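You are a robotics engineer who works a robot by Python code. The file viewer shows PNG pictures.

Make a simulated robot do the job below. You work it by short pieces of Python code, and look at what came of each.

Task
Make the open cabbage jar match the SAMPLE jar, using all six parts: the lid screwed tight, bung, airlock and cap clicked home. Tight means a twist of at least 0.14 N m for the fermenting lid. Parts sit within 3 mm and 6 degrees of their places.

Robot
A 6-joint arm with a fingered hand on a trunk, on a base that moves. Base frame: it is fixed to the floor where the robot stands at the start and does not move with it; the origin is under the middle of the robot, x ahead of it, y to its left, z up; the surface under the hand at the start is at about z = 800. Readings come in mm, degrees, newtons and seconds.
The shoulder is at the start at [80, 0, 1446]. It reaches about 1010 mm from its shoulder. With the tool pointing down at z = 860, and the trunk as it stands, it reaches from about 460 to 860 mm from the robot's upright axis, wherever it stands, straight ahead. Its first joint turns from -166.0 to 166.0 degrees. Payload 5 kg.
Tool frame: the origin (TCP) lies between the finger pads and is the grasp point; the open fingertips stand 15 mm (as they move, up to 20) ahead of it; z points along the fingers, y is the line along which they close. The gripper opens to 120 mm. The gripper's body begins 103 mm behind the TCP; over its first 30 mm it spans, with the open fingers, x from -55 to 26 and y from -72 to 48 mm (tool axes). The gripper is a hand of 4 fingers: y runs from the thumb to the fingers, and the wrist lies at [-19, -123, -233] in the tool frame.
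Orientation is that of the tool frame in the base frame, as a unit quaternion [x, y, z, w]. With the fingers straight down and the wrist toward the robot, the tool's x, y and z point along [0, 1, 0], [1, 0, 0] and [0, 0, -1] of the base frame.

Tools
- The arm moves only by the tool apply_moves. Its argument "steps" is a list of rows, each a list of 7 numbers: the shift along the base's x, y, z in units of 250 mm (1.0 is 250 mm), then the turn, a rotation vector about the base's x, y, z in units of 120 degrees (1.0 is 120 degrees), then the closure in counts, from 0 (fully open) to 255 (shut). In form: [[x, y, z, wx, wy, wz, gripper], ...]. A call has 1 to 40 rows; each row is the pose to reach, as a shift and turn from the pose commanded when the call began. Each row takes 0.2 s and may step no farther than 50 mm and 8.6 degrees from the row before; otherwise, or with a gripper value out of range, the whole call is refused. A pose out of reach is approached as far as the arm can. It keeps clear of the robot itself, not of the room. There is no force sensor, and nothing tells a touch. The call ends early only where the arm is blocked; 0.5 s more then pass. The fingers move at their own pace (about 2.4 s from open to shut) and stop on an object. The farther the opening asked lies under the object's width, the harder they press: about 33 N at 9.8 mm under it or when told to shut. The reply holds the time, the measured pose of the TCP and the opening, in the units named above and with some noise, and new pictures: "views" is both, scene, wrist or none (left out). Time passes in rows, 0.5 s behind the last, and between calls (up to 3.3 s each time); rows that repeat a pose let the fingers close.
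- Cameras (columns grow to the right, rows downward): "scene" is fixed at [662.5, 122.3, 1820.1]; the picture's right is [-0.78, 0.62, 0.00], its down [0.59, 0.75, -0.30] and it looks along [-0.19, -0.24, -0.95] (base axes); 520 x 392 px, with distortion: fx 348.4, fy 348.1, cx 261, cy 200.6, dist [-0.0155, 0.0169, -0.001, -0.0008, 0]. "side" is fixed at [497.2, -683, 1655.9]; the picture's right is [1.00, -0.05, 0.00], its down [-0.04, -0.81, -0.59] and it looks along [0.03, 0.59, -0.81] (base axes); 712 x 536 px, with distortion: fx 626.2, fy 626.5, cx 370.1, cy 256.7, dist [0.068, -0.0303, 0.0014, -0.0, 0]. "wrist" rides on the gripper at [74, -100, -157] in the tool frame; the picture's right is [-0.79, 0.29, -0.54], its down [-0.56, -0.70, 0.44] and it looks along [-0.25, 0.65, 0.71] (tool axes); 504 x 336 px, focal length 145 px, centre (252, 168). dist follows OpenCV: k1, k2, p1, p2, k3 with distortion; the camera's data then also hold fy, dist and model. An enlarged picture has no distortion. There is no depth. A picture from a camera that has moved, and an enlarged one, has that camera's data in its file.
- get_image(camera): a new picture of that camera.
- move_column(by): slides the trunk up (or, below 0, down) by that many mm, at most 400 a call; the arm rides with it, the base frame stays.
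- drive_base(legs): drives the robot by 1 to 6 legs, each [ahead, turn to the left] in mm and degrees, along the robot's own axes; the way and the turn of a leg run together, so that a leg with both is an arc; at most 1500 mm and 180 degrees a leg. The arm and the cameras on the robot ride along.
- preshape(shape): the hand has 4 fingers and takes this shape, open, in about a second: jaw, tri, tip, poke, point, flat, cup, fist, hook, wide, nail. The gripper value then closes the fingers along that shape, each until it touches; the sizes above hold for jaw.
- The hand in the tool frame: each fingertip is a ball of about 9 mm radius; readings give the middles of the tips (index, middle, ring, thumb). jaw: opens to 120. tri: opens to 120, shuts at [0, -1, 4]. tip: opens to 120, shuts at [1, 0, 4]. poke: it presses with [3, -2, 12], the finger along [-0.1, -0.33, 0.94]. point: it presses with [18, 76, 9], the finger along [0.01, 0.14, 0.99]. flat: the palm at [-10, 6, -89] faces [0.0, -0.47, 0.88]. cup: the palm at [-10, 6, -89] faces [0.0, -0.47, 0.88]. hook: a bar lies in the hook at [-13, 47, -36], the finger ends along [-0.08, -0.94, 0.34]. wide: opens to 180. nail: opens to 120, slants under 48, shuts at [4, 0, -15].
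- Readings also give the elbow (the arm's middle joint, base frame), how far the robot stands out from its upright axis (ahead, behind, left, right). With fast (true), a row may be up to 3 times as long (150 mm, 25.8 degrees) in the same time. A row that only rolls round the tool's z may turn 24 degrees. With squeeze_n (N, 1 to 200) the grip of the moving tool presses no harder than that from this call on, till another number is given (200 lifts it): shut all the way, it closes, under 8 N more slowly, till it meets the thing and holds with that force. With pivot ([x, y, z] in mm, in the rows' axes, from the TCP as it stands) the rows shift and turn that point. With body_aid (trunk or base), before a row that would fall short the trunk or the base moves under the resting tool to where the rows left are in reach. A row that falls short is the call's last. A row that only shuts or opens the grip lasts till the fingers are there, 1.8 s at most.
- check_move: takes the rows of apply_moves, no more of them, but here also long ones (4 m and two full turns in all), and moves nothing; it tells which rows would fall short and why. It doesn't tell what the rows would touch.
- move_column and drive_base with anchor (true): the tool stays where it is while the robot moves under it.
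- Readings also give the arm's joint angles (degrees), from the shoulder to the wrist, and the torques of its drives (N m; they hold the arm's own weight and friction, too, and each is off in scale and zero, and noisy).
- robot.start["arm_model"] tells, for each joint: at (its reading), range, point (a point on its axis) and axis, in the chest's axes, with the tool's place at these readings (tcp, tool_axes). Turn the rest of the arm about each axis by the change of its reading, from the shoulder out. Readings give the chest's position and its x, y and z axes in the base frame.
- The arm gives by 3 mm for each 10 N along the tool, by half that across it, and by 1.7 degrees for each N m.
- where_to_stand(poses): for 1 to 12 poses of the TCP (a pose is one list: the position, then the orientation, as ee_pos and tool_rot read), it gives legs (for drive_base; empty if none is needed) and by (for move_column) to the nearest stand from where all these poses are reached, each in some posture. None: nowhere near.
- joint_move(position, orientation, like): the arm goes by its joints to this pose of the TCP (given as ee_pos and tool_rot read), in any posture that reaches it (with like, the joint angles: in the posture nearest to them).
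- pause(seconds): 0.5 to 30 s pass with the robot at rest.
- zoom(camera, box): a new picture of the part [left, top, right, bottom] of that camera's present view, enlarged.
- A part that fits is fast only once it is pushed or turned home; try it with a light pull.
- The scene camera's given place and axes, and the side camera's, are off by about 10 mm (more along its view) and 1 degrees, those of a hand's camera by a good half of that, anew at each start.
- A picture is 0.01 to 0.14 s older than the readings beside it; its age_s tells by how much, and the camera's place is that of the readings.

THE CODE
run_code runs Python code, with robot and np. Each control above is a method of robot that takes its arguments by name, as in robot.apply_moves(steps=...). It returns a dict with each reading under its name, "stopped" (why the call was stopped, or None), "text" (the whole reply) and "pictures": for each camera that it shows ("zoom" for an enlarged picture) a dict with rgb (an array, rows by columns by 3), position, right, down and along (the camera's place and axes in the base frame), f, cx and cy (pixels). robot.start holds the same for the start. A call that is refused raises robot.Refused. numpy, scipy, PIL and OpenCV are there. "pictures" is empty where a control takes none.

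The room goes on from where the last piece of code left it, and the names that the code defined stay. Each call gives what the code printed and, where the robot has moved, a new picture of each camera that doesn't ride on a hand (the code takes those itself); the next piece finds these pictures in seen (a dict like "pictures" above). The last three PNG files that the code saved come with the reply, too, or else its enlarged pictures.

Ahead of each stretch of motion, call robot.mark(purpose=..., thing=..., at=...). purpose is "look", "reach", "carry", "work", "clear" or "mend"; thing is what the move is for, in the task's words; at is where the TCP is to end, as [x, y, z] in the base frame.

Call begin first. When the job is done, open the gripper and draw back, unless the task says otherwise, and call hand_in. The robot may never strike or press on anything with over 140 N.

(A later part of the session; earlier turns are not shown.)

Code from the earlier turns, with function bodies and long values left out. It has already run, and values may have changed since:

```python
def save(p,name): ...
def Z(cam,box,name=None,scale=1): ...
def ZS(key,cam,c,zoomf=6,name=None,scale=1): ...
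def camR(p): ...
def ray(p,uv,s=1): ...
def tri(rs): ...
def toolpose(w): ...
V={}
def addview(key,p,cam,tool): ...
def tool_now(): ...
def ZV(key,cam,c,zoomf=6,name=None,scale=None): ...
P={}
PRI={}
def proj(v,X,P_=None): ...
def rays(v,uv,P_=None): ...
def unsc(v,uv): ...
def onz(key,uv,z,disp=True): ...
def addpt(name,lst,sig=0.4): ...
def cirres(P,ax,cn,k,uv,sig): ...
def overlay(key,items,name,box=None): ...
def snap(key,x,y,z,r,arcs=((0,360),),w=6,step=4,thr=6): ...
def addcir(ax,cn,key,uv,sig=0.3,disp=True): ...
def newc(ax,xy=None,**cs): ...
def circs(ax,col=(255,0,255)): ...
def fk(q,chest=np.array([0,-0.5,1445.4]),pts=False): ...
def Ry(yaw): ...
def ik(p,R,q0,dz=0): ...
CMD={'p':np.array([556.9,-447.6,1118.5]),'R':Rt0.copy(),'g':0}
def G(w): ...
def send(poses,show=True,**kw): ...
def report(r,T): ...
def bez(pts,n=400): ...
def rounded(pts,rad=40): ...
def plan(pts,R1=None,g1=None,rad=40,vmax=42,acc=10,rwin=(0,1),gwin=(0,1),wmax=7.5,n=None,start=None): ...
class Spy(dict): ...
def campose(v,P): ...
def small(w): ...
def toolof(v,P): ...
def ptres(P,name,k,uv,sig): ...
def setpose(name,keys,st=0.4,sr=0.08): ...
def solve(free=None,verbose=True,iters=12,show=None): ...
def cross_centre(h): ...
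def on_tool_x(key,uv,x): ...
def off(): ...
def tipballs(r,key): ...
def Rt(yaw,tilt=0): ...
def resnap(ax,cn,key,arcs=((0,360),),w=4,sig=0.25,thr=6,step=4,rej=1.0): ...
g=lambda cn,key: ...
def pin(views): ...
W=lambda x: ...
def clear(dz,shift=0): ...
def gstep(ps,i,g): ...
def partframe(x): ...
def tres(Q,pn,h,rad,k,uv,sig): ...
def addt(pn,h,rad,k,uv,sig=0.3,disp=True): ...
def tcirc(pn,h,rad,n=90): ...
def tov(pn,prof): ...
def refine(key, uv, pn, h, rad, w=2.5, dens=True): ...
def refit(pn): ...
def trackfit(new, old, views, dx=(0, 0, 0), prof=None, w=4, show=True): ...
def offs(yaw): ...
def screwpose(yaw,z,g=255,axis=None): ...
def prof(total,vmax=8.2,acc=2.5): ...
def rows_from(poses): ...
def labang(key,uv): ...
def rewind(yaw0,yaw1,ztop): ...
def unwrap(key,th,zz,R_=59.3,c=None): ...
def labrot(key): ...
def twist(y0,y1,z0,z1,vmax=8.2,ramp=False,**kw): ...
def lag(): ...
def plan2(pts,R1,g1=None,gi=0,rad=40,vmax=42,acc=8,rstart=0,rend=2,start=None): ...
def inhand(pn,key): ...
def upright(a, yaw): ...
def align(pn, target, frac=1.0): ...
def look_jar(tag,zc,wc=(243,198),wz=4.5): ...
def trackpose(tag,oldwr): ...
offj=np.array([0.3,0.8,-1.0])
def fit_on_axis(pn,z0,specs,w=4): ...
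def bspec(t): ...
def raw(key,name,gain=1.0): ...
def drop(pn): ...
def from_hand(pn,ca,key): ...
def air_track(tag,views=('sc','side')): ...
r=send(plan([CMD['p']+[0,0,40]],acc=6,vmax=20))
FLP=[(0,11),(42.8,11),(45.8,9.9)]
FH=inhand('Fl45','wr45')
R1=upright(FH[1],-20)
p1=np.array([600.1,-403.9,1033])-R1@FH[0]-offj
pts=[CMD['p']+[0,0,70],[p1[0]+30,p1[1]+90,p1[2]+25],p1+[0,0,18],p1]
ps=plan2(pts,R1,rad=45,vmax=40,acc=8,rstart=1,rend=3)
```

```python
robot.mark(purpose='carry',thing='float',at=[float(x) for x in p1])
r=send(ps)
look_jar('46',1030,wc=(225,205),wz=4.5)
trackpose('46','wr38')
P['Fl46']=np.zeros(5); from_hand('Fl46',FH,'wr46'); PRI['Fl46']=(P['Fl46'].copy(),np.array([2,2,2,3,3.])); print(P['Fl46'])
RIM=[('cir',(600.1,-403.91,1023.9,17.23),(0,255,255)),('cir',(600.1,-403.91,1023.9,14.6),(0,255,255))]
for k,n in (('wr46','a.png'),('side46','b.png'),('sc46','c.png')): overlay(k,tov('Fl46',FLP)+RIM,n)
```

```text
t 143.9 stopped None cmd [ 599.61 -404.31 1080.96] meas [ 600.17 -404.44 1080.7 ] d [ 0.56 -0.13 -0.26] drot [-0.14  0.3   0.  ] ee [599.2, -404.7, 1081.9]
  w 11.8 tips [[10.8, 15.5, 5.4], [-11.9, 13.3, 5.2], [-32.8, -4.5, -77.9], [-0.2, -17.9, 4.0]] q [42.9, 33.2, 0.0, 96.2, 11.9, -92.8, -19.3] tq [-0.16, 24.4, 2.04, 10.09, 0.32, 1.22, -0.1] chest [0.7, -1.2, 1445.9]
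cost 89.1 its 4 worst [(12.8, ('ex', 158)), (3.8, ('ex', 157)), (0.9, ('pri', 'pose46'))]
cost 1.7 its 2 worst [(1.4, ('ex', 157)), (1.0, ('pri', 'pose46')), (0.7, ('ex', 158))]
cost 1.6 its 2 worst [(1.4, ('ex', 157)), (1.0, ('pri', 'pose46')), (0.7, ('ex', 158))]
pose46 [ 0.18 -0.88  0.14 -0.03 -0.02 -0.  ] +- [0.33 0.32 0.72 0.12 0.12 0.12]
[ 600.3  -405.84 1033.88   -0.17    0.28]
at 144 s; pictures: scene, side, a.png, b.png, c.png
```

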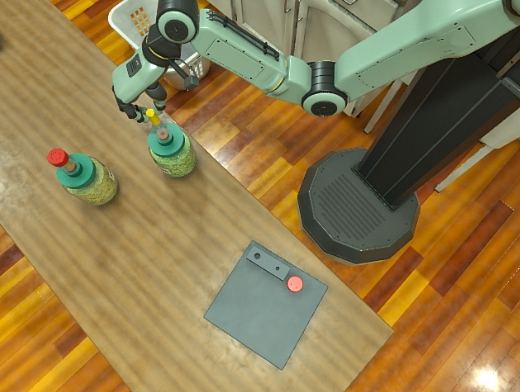

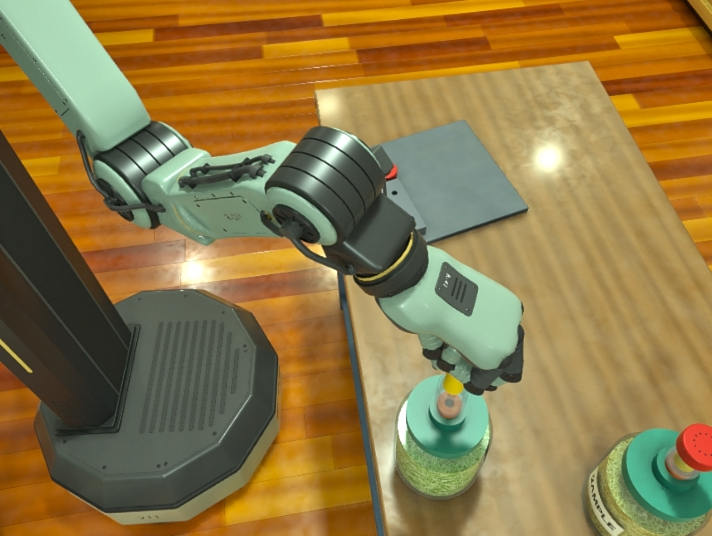

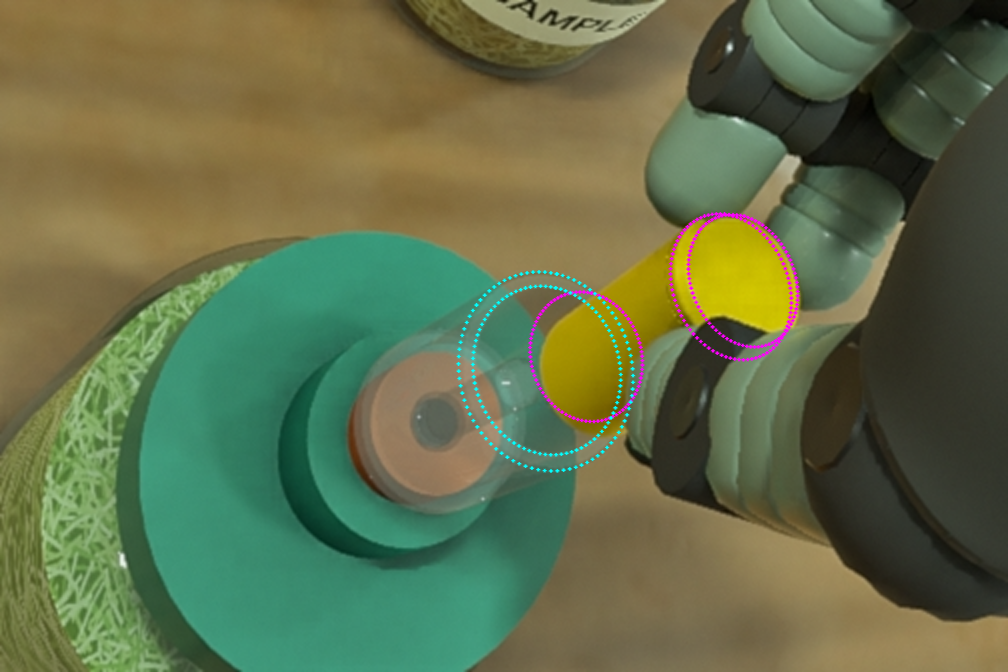

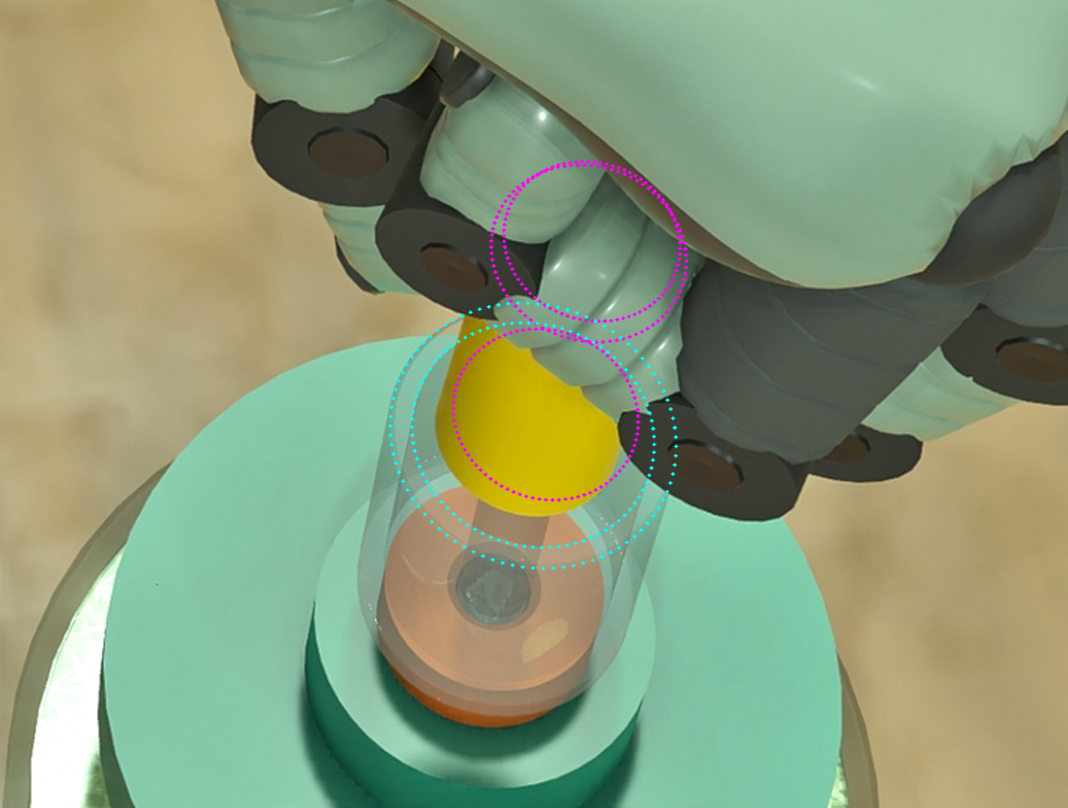

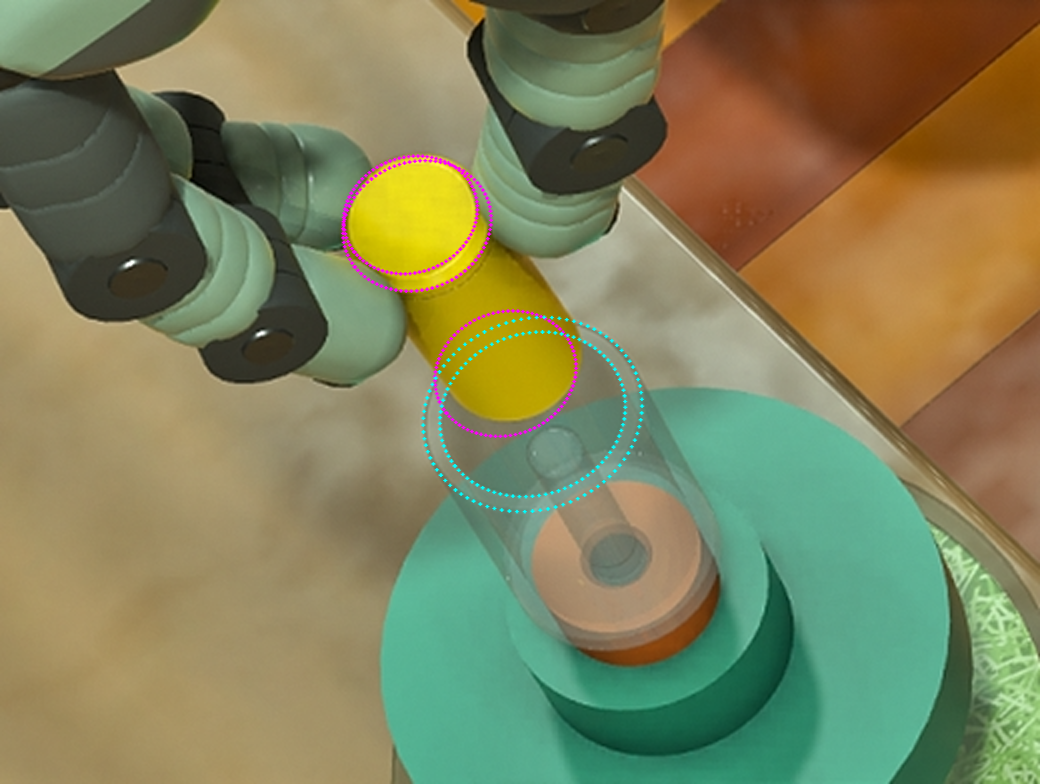

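```python
PRI['Fl46']=(P['Fl46'].copy(),np.array([4,4,2,6,6.]))
addt('Fl46',0,11,'wr46',[(541,370),(548,335),(546,395),(560,418),(585,431),(610,433)])
addt('Fl46',45.8,9.9,'wr46',[(690,265),(700,228),(730,214),(770,232),(793,270),(797,305),(697,300)],0.5)
addt('Fl46',0,11,'side46',[(436,425),(445,465),(475,497),(520,514),(560,513),(595,493),(615,460)])
addt('Fl46',0,11,'sc46',[(445,390),(470,413),(505,421),(545,408),(572,380),(581,350)])
addt('Fl46',45.8,9.9,'sc46',[(349,225),(362,185),(410,160),(455,170),(477,205),(462,250),(415,273),(370,263)],0.5)
solve(free={'Fl46'}); refit('Fl46'); solve(free={'Fl46'})
for k,n in (('wr46','a.png'),('side46','b.png'),('sc46','c.png')): overlay(k,tov('Fl46',FLP)+RIM,n)
FH2=inhand('Fl46','wr46'); print(FH2, np.degrees(FH2[1]), np.degrees(FH[1]))
print(toolof(V['wr46'],P)[1])
```

```text
cost 10.7 its 4 worst [(2.6, ('ex', 163)), (2.3, ('ex', 159)), (1.9, ('ex', 161)), (1.6, ('ex', 160)), (1.4, ('ex', 162)), (1.0, ('pri', 'Fl46'))]
Fl46 [ 598.02 -408.04 1033.9    -2.94    3.07] +- [0.12 0.14 0.22 0.38 0.36]
cost 4.0 its 2 worst [(1.7, ('ex', 163)), (1.5, ('ex', 159)), (1.0, ('pri', 'Fl46')), (0.9, ('ex', 160)), (0.9, ('ex', 162)), (0.6, ('ex', 161))]
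Fl46 [ 597.91 -408.   1033.94   -3.02    2.98] +- [0.11 0.13 0.21 0.39 0.34]
(array([-1.15, -2.18, 46.97]), array([ 0.02,  0.05, -1.  ])) [  1.18   2.76 -57.22] [ -2.43   1.19 -57.23]
[ 600.34 -405.32 1080.84]
at 144 s; pictures: a.png, b.png, c.png
```

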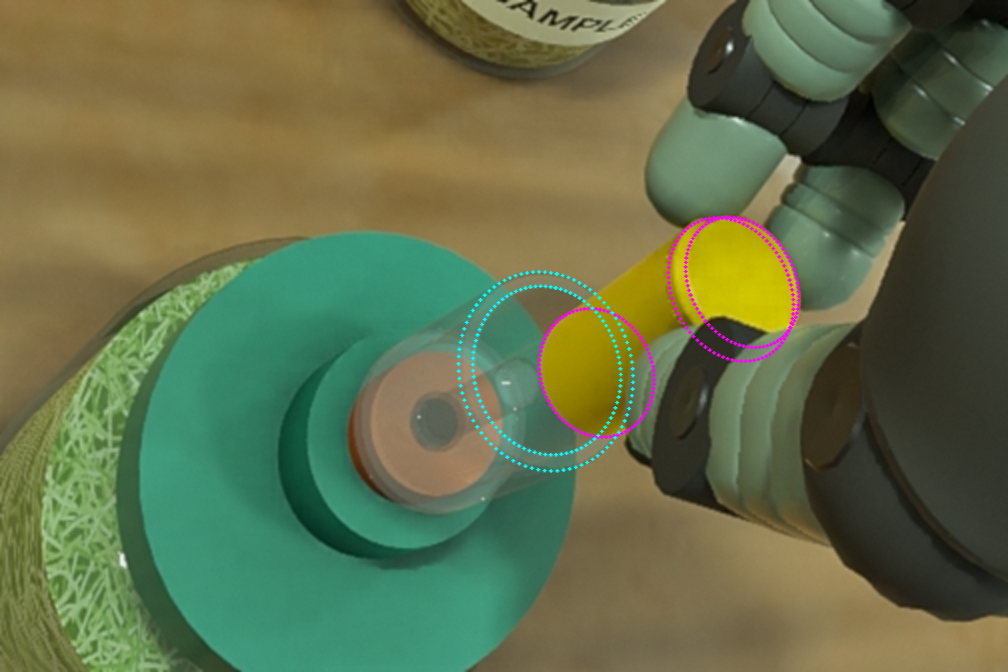

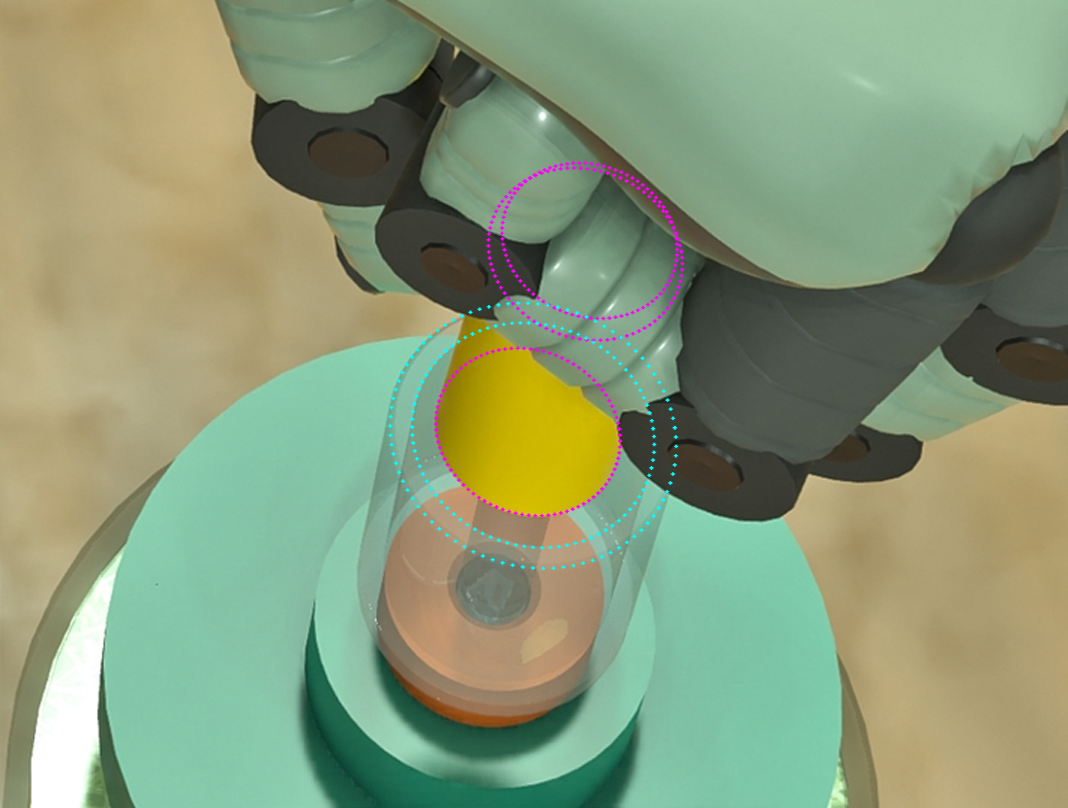

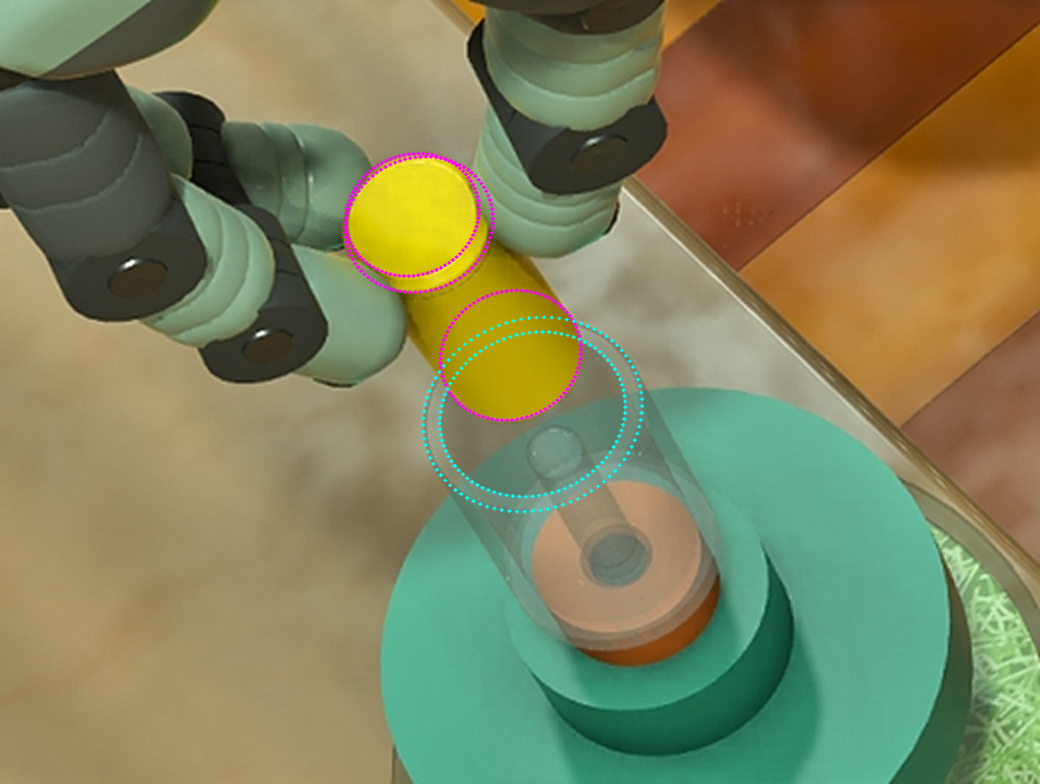

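```python
p1,R1=align('Fl46',[600.1,-403.9,1027.5],1.0); print(p1-CMD['p'])
r=send(plan([p1],R1,acc=3,vmax=6,n=3))
look_jar('47',1025,wc=(225,205),wz=4.5)
trackpose('47','wr38')
P['Fl47']=np.zeros(5); from_hand('Fl47',FH2,'wr47'); PRI['Fl47']=(P['Fl47'].copy(),np.array([3,3,2,5,5.])); print(P['Fl47'])
for k,n in (('wr47','a.png'),('side47','b.png'),('sc47','c.png')): overlay(k,tov('Fl47',FLP)+RIM,n)
```

```text
[-0.25  1.63 -6.27]
t 144.8 stopped None cmd [ 599.36 -402.68 1074.69] meas [ 599.33 -402.78 1074.32] d [-0.03 -0.1  -0.37] drot [-0.02  0.22  0.01] ee [599.5, -402.4, 1075.4]
  w 11.8 tips [[10.8, 15.5, 5.4], [-11.9, 13.3, 5.2], [-32.8, -4.5, -77.9], [-0.2, -17.9, 4.0]] q [44.7, 32.1, 0.0, 95.9, 16.5, -91.2, -18.3] tq [0.62, 24.12, 2.12, 10.16, 0.62, 1.22, 0.09] chest [0.5, -1.2, 1445.9]
cost 38.3 its 3 worst [(6.9, ('ex', 165)), (5.4, ('ex', 164)), (0.5, ('pri', 'pose47'))]
cost 4.7 its 2 worst [(2.9, ('ex', 164)), (0.9, ('ex', 165)), (0.2, ('pri', 'pose47'))]
cost 1.1 its 2 worst [(1.3, ('ex', 164)), (0.7, ('ex', 165)), (0.2, ('pri', 'pose47'))]
pose47 [-0.09 -0.1  -0.04 -0.01 -0.01 -0.  ] +- [0.33 0.31 0.71 0.12 0.12 0.12]
[ 599.32 -402.97 1027.24    0.14   -0.07]
at 145 s; pictures: scene, side, a.png, b.png, c.png
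```

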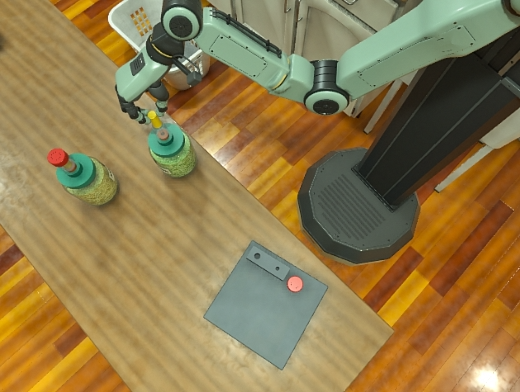

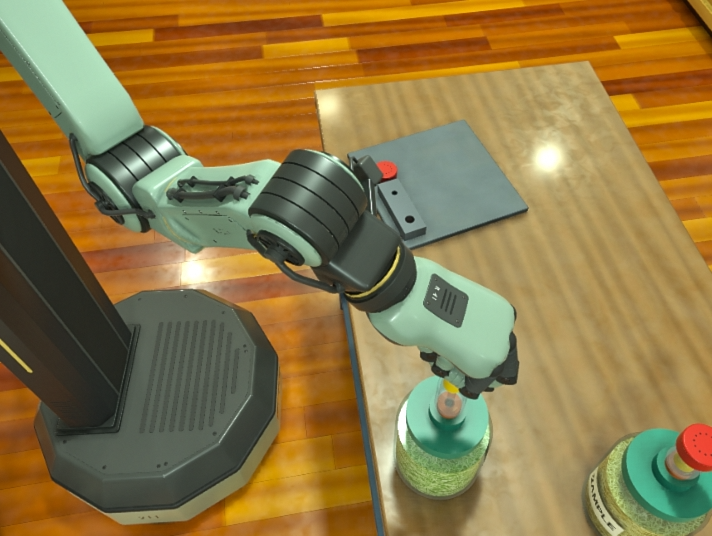

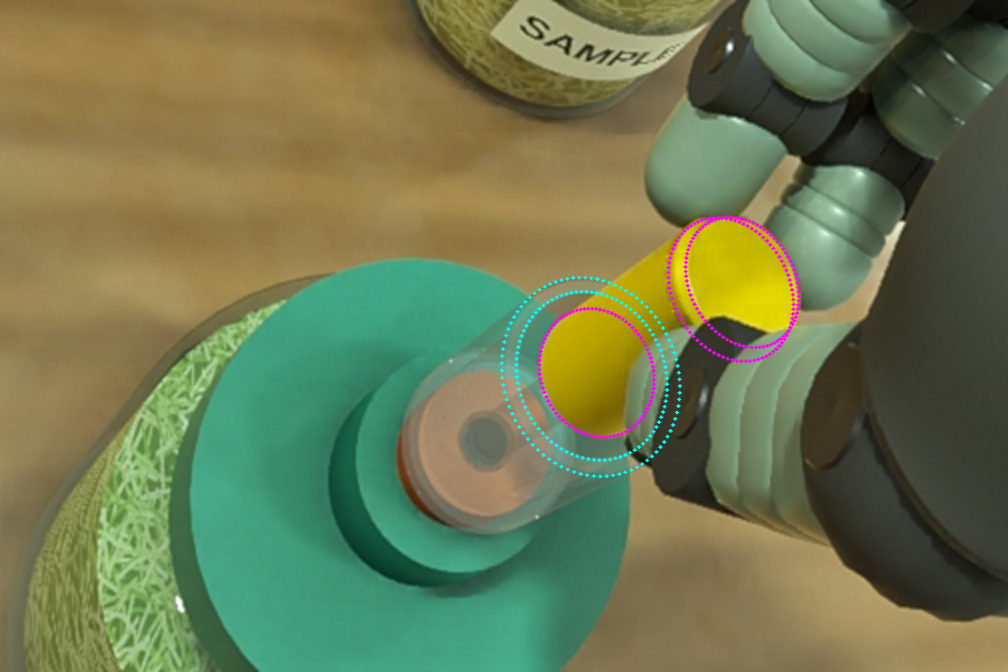

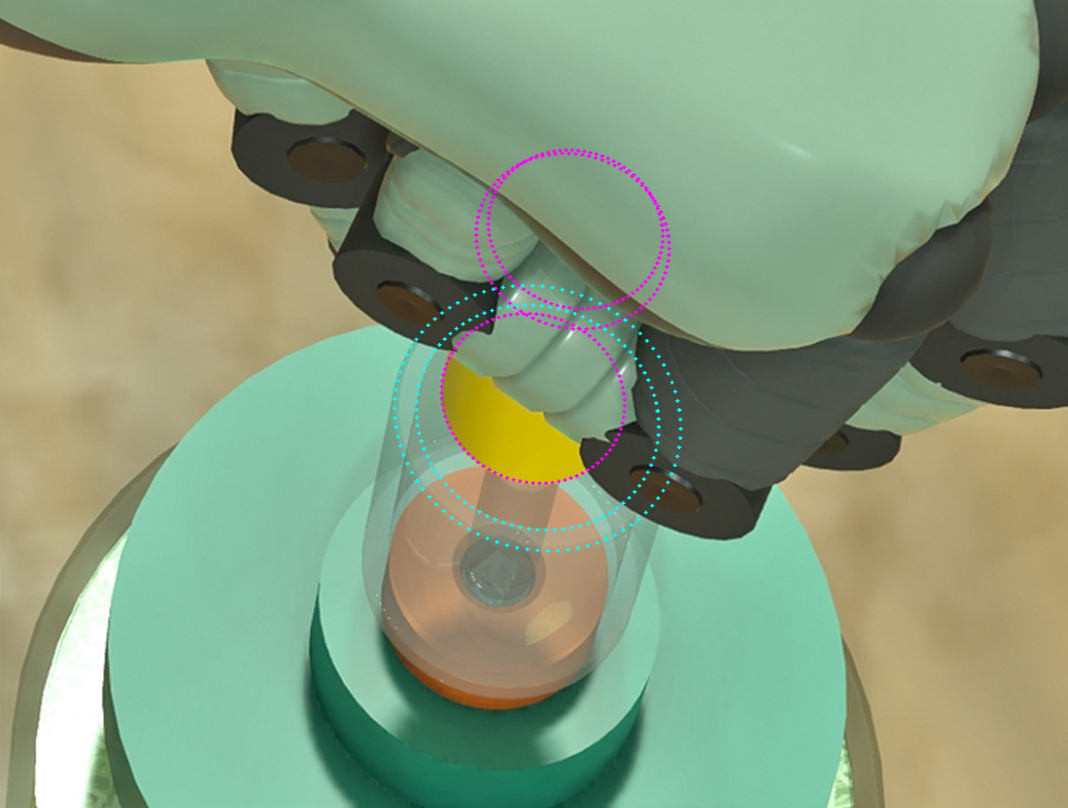

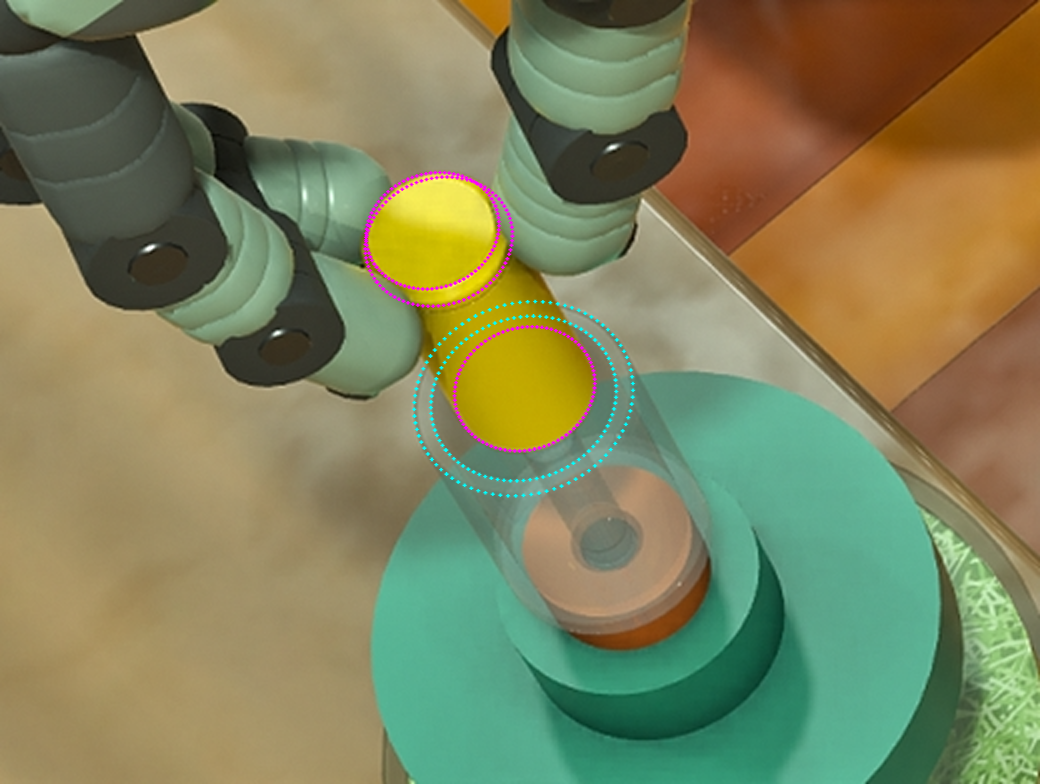

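```python
Rr,tt=toolof(V['wr47'],P); print([Rr@np.array(f)+tt for f in r['fingertips']])
p1=CMD['p']+[0.6,-0.7,-32.5]
robot.mark(purpose='carry',thing='float',at=[float(x) for x in p1])
r=send(plan([p1],acc=4,vmax=10))
look_jar('48',1020,wc=(225,205),wz=4.5)
trackpose('48','wr38')
P['Fl48']=np.zeros(5); from_hand('Fl48',FH2,'wr48'); PRI['Fl48']=(P['Fl48'].copy(),np.array([3,3,2,5,5.])); print(P['Fl48'])
for k,n in (('wr48','a.png'),('side48','b.png'),('sc48','c.png')): overlay(k,tov('Fl48',FLP)+RIM,n)
Rr,tt=toolof(V['wr48'],P); print([Rr@np.array(f)+tt for f in r['fingertips']])
```

```text
[array([ 617.77, -398.03, 1069.89]), array([ 607.92, -418.59, 1069.45]), array([ 579.62, -432.55, 1151.08]), array([ 582.6 , -396.9 , 1069.41])]
t 146.4 stopped None cmd [ 599.96 -403.38 1042.19] meas [ 599.31 -403.49 1042.05] d [-0.64 -0.11 -0.14] drot [0.1  0.18 0.06] ee [599.6, -404.6, 1042.4]
  w 11.8 tips [[10.8, 15.5, 5.4], [-11.9, 13.3, 5.2], [-32.8, -4.5, -77.9], [-0.2, -17.9, 4.0]] q [44.8, 30.1, 0.0, 93.6, 16.6, -87.0, -19.6] tq [0.48, 23.91, 1.78, 10.9, 0.51, 1.22, -0.02] chest [0.7, -1.2, 1445.9]
cost 16.1 its 3 worst [(4.4, ('ex', 167)), (3.5, ('ex', 166)), (0.9, ('pri', 'pose48'))]
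cost 1.1 its 2 worst [(1.2, ('ex', 166)), (0.6, ('ex', 167)), (0.6, ('pri', 'pose48'))]
cost 1.0 its 2 worst [(1.1, ('ex', 166)), (0.6, ('ex', 167)), (0.6, ('pri', 'pose48'))]
pose48 [ 0.29 -0.47 -0.01 -0.01 -0.01 -0.  ] +- [0.3  0.27 0.67 0.12 0.12 0.12]
[ 599.71 -403.96  995.01    0.26   -0.11]
[array([ 618.13, -399.09, 1037.67]), array([ 608.3 , -419.67, 1037.19]), array([ 579.96, -433.81, 1118.77]), array([ 582.95, -398.  , 1037.18])]
at 146 s; pictures: scene, side, a.png, b.png, c.png
```

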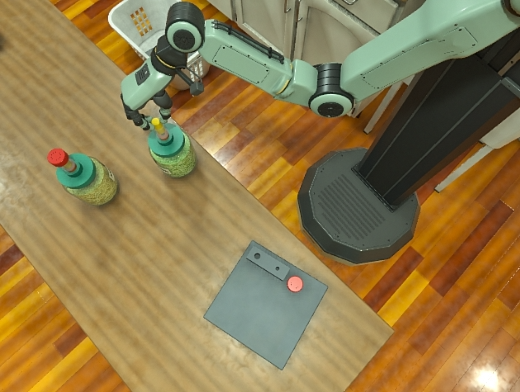

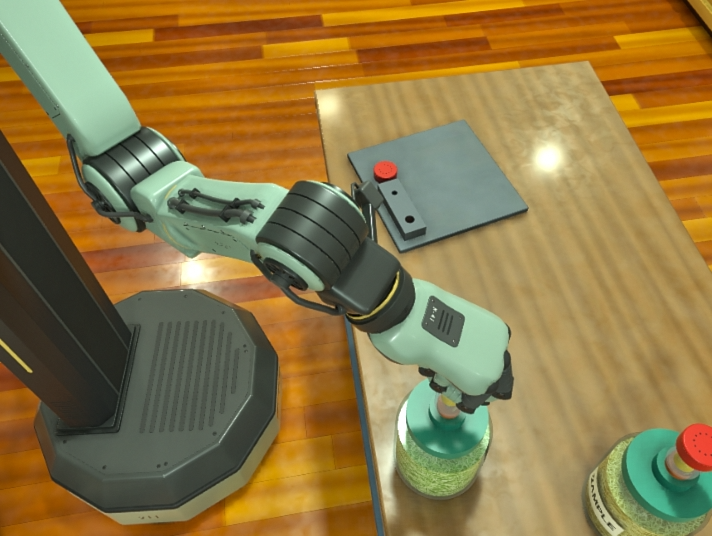

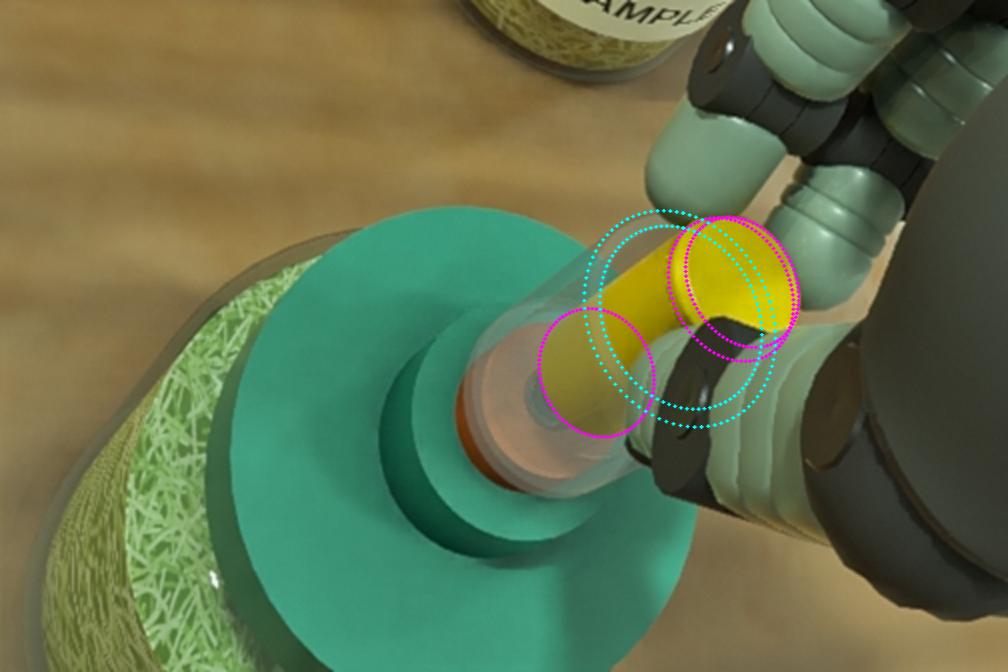

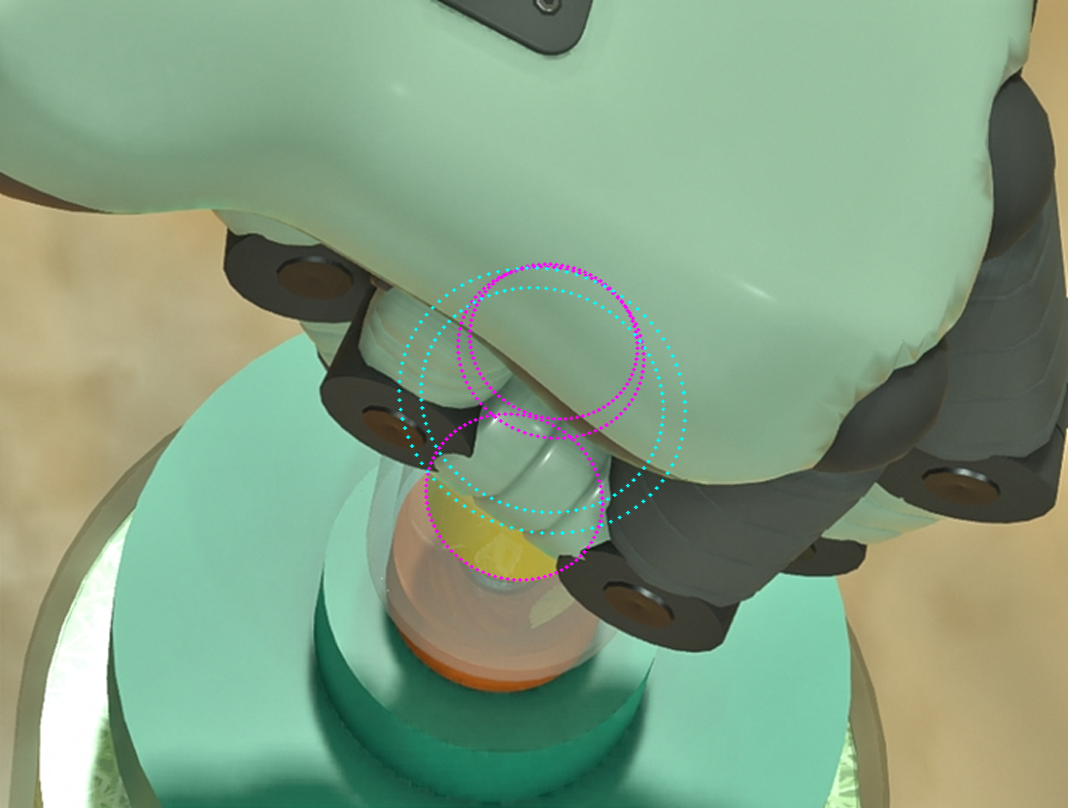

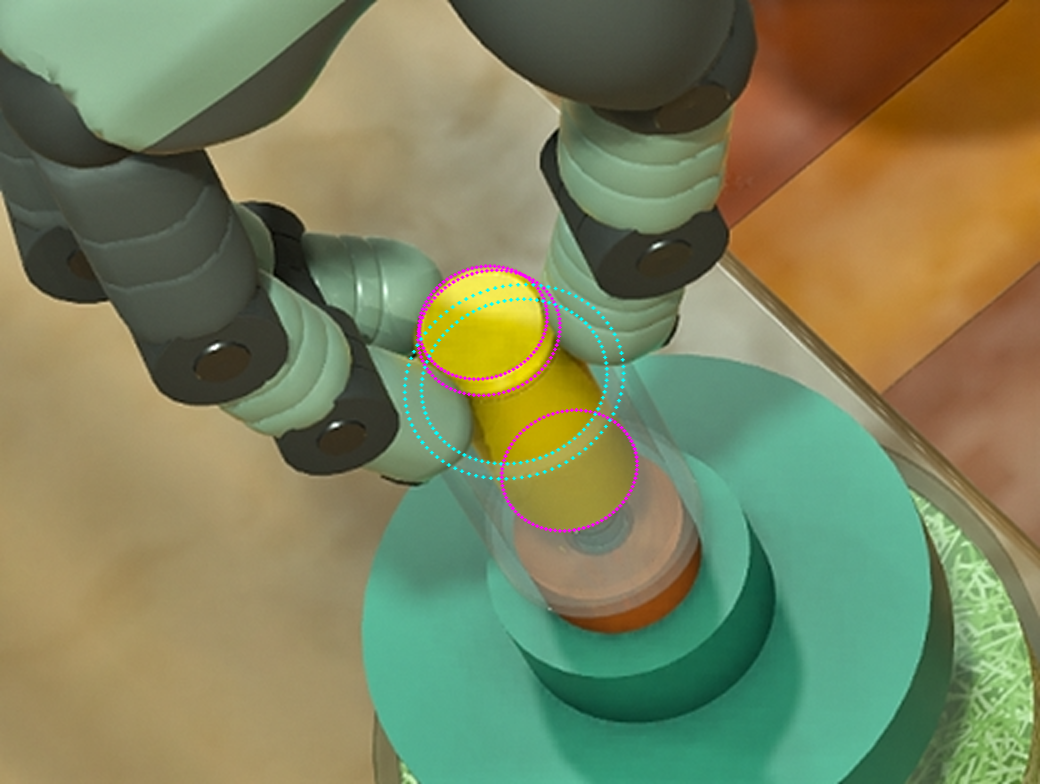

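```python
robot.mark(purpose='clear',thing='float',at=[float(x) for x in CMD['p']+[0,0,40]])
p,R=CMD['p'].copy(),CMD['R'].copy()
r=send([(p,R,G(24))])
look_jar('49',1015,wc=(225,205),wz=4.5)
trackpose('49','wr38')
P['Fl49']=np.array([600.1,-403.9,982.4,0,0]); PRI['Fl49']=(P['Fl49'].copy(),np.array([4,4,5,6,6.]))
for k,n in (('wr49','a.png'),('side49','b.png'),('sc49','c.png')): overlay(k,tov('Fl49',[FLP[0],FLP[2]]),n)
```

```text
t 147.9 stopped None cmd [ 599.96 -403.38 1042.19] meas [ 599.35 -403.59 1042.24] d [-0.6  -0.21  0.05] drot [0.06 0.16 0.05] ee [599.7, -404.6, 1042.6]
  w 22.0 tips [[10.7, 20.9, 5.2], [-11.5, 20.7, 5.4], [-32.7, -8.2, -66.2], [-0.3, -21.5, 3.8]] q [44.8, 30.1, 0.0, 93.6, 16.6, -87.0, -19.6] tq [0.58, 23.67, 1.48, 10.52, 0.53, 1.2, -0.03] chest [0.7, -1.2, 1445.9]
cost 15.9 its 3 worst [(4.3, ('ex', 169)), (3.6, ('ex', 168)), (0.9, ('pri', 'pose49'))]
cost 2.2 its 2 worst [(1.9, ('ex', 168)), (0.7, ('ex', 169)), (0.6, ('pri', 'pose49'))]
cost 1.6 its 2 worst [(1.5, ('ex', 168)), (0.7, ('ex', 169)), (0.6, ('pri', 'pose49'))]
pose49 [ 0.35 -0.45 -0.   -0.01 -0.02 -0.  ] +- [0.3  0.27 0.67 0.12 0.12 0.12]
at 148 s; pictures: scene, side, a.png, b.png, c.png
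```

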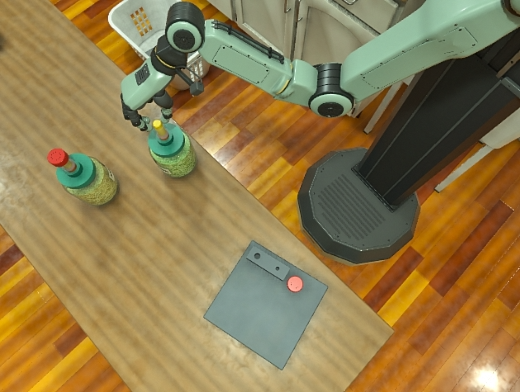

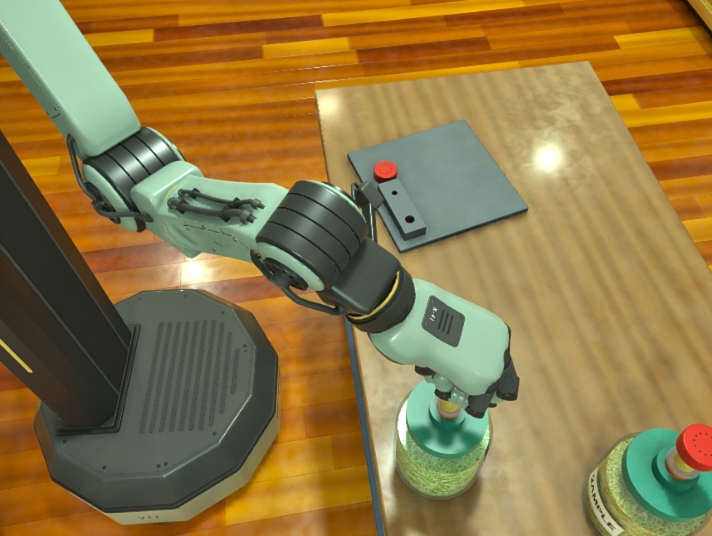

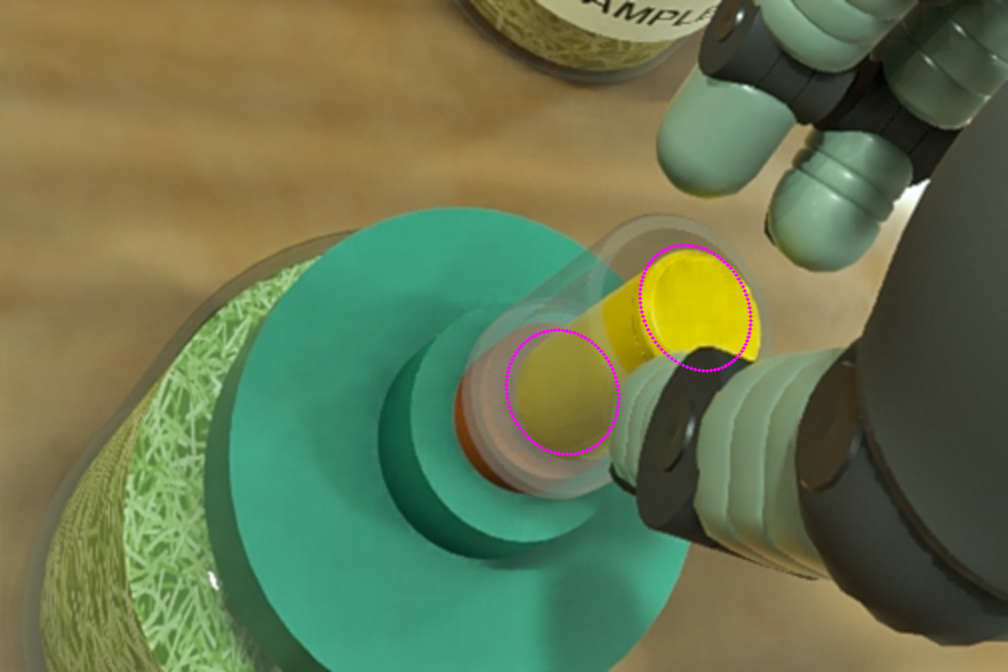

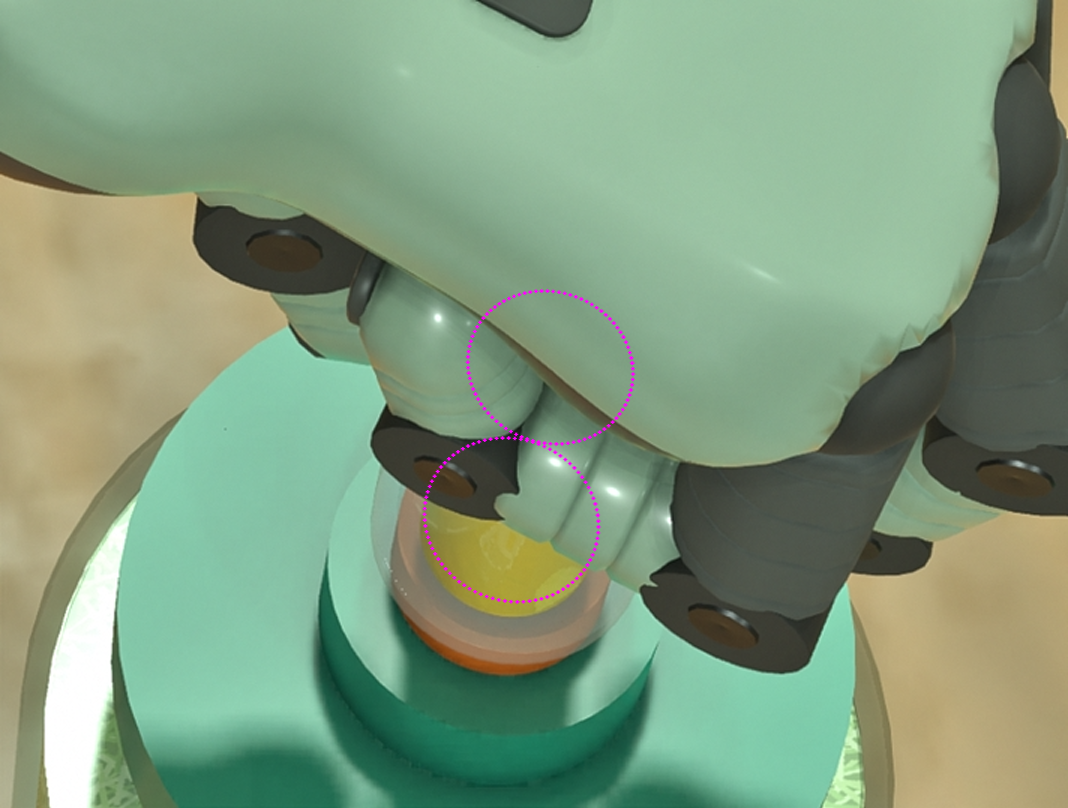

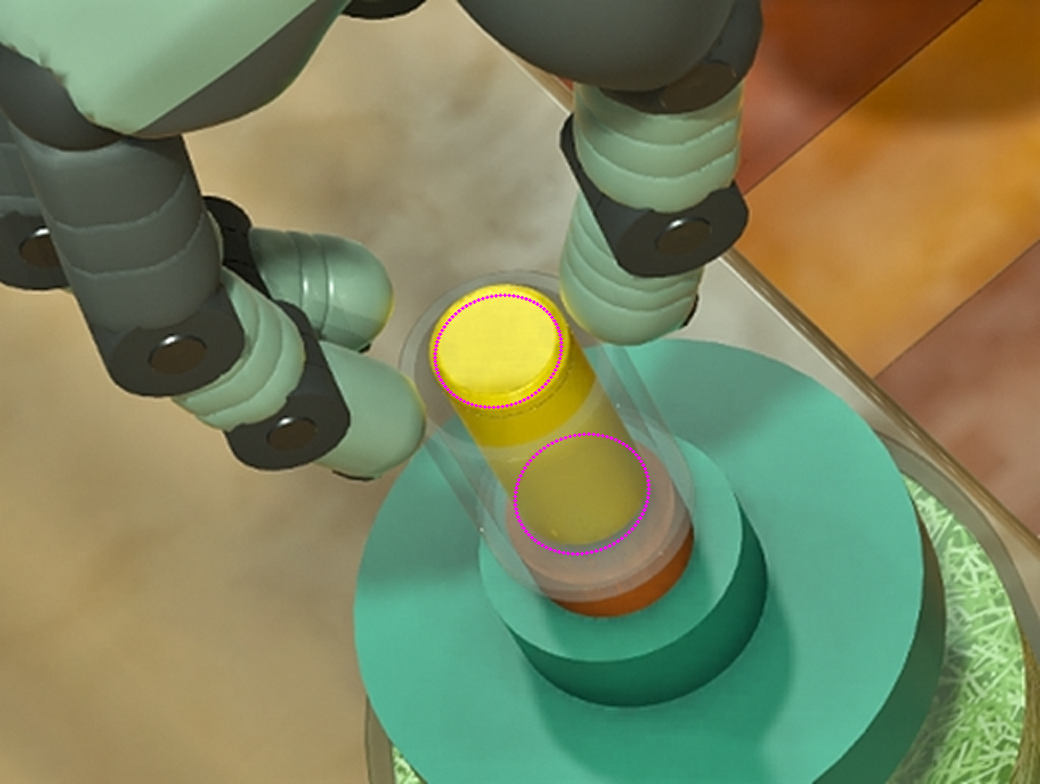

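```python
addt('Fl49',0,11,'wr49',[(515,385),(520,360),(520,420),(540,447),(570,458),(600,457)])
addt('Fl49',45.8,9.9,'wr49',[(645,290),(660,260),(695,250),(735,270),(757,310),(758,345)],0.5)
addt('Fl49',0,11,'side49',[(420,540),(432,580),(465,608),(510,617),(550,607),(578,585)])
addt('Fl49',0,11,'sc49',[(520,505),(540,533),(580,545),(620,530),(645,495)])
addt('Fl49',45.8,9.9,'sc49',[(434,345),(450,305),(495,286),(540,295),(560,330),(545,372),(500,396),(455,385)],0.5)
solve(free={'Fl49'}); refit('Fl49'); solve(free={'Fl49'})
for k,n in (('wr49','a.png'),('side49','b.png'),('sc49','c.png')): overlay(k,tov('Fl49',[FLP[0],FLP[2]])+RIM,n)
```

```text
cost 11.2 its 4 worst [(2.9, ('ex', 170)), (2.1, ('ex', 171)), (1.9, ('ex', 173)), (1.9, ('ex', 172)), (1.4, ('ex', 174)), (0.5, ('pri', 'Fl49'))]
Fl49 [ 599.08 -405.74  981.99   -0.2     0.46] +- [0.13 0.13 0.23 0.39 0.36]
cost 2.9 its 3 worst [(1.3, ('ex', 174)), (1.2, ('ex', 170)), (1.2, ('ex', 171)), (0.8, ('ex', 173)), (0.5, ('pri', 'Fl49')), (0.4, ('ex', 172))]
Fl49 [ 599.37 -405.67  982.14    0.37    0.1 ] +- [0.12 0.13 0.22 0.44 0.36]
at 148 s; pictures: a.png, b.png, c.png
```

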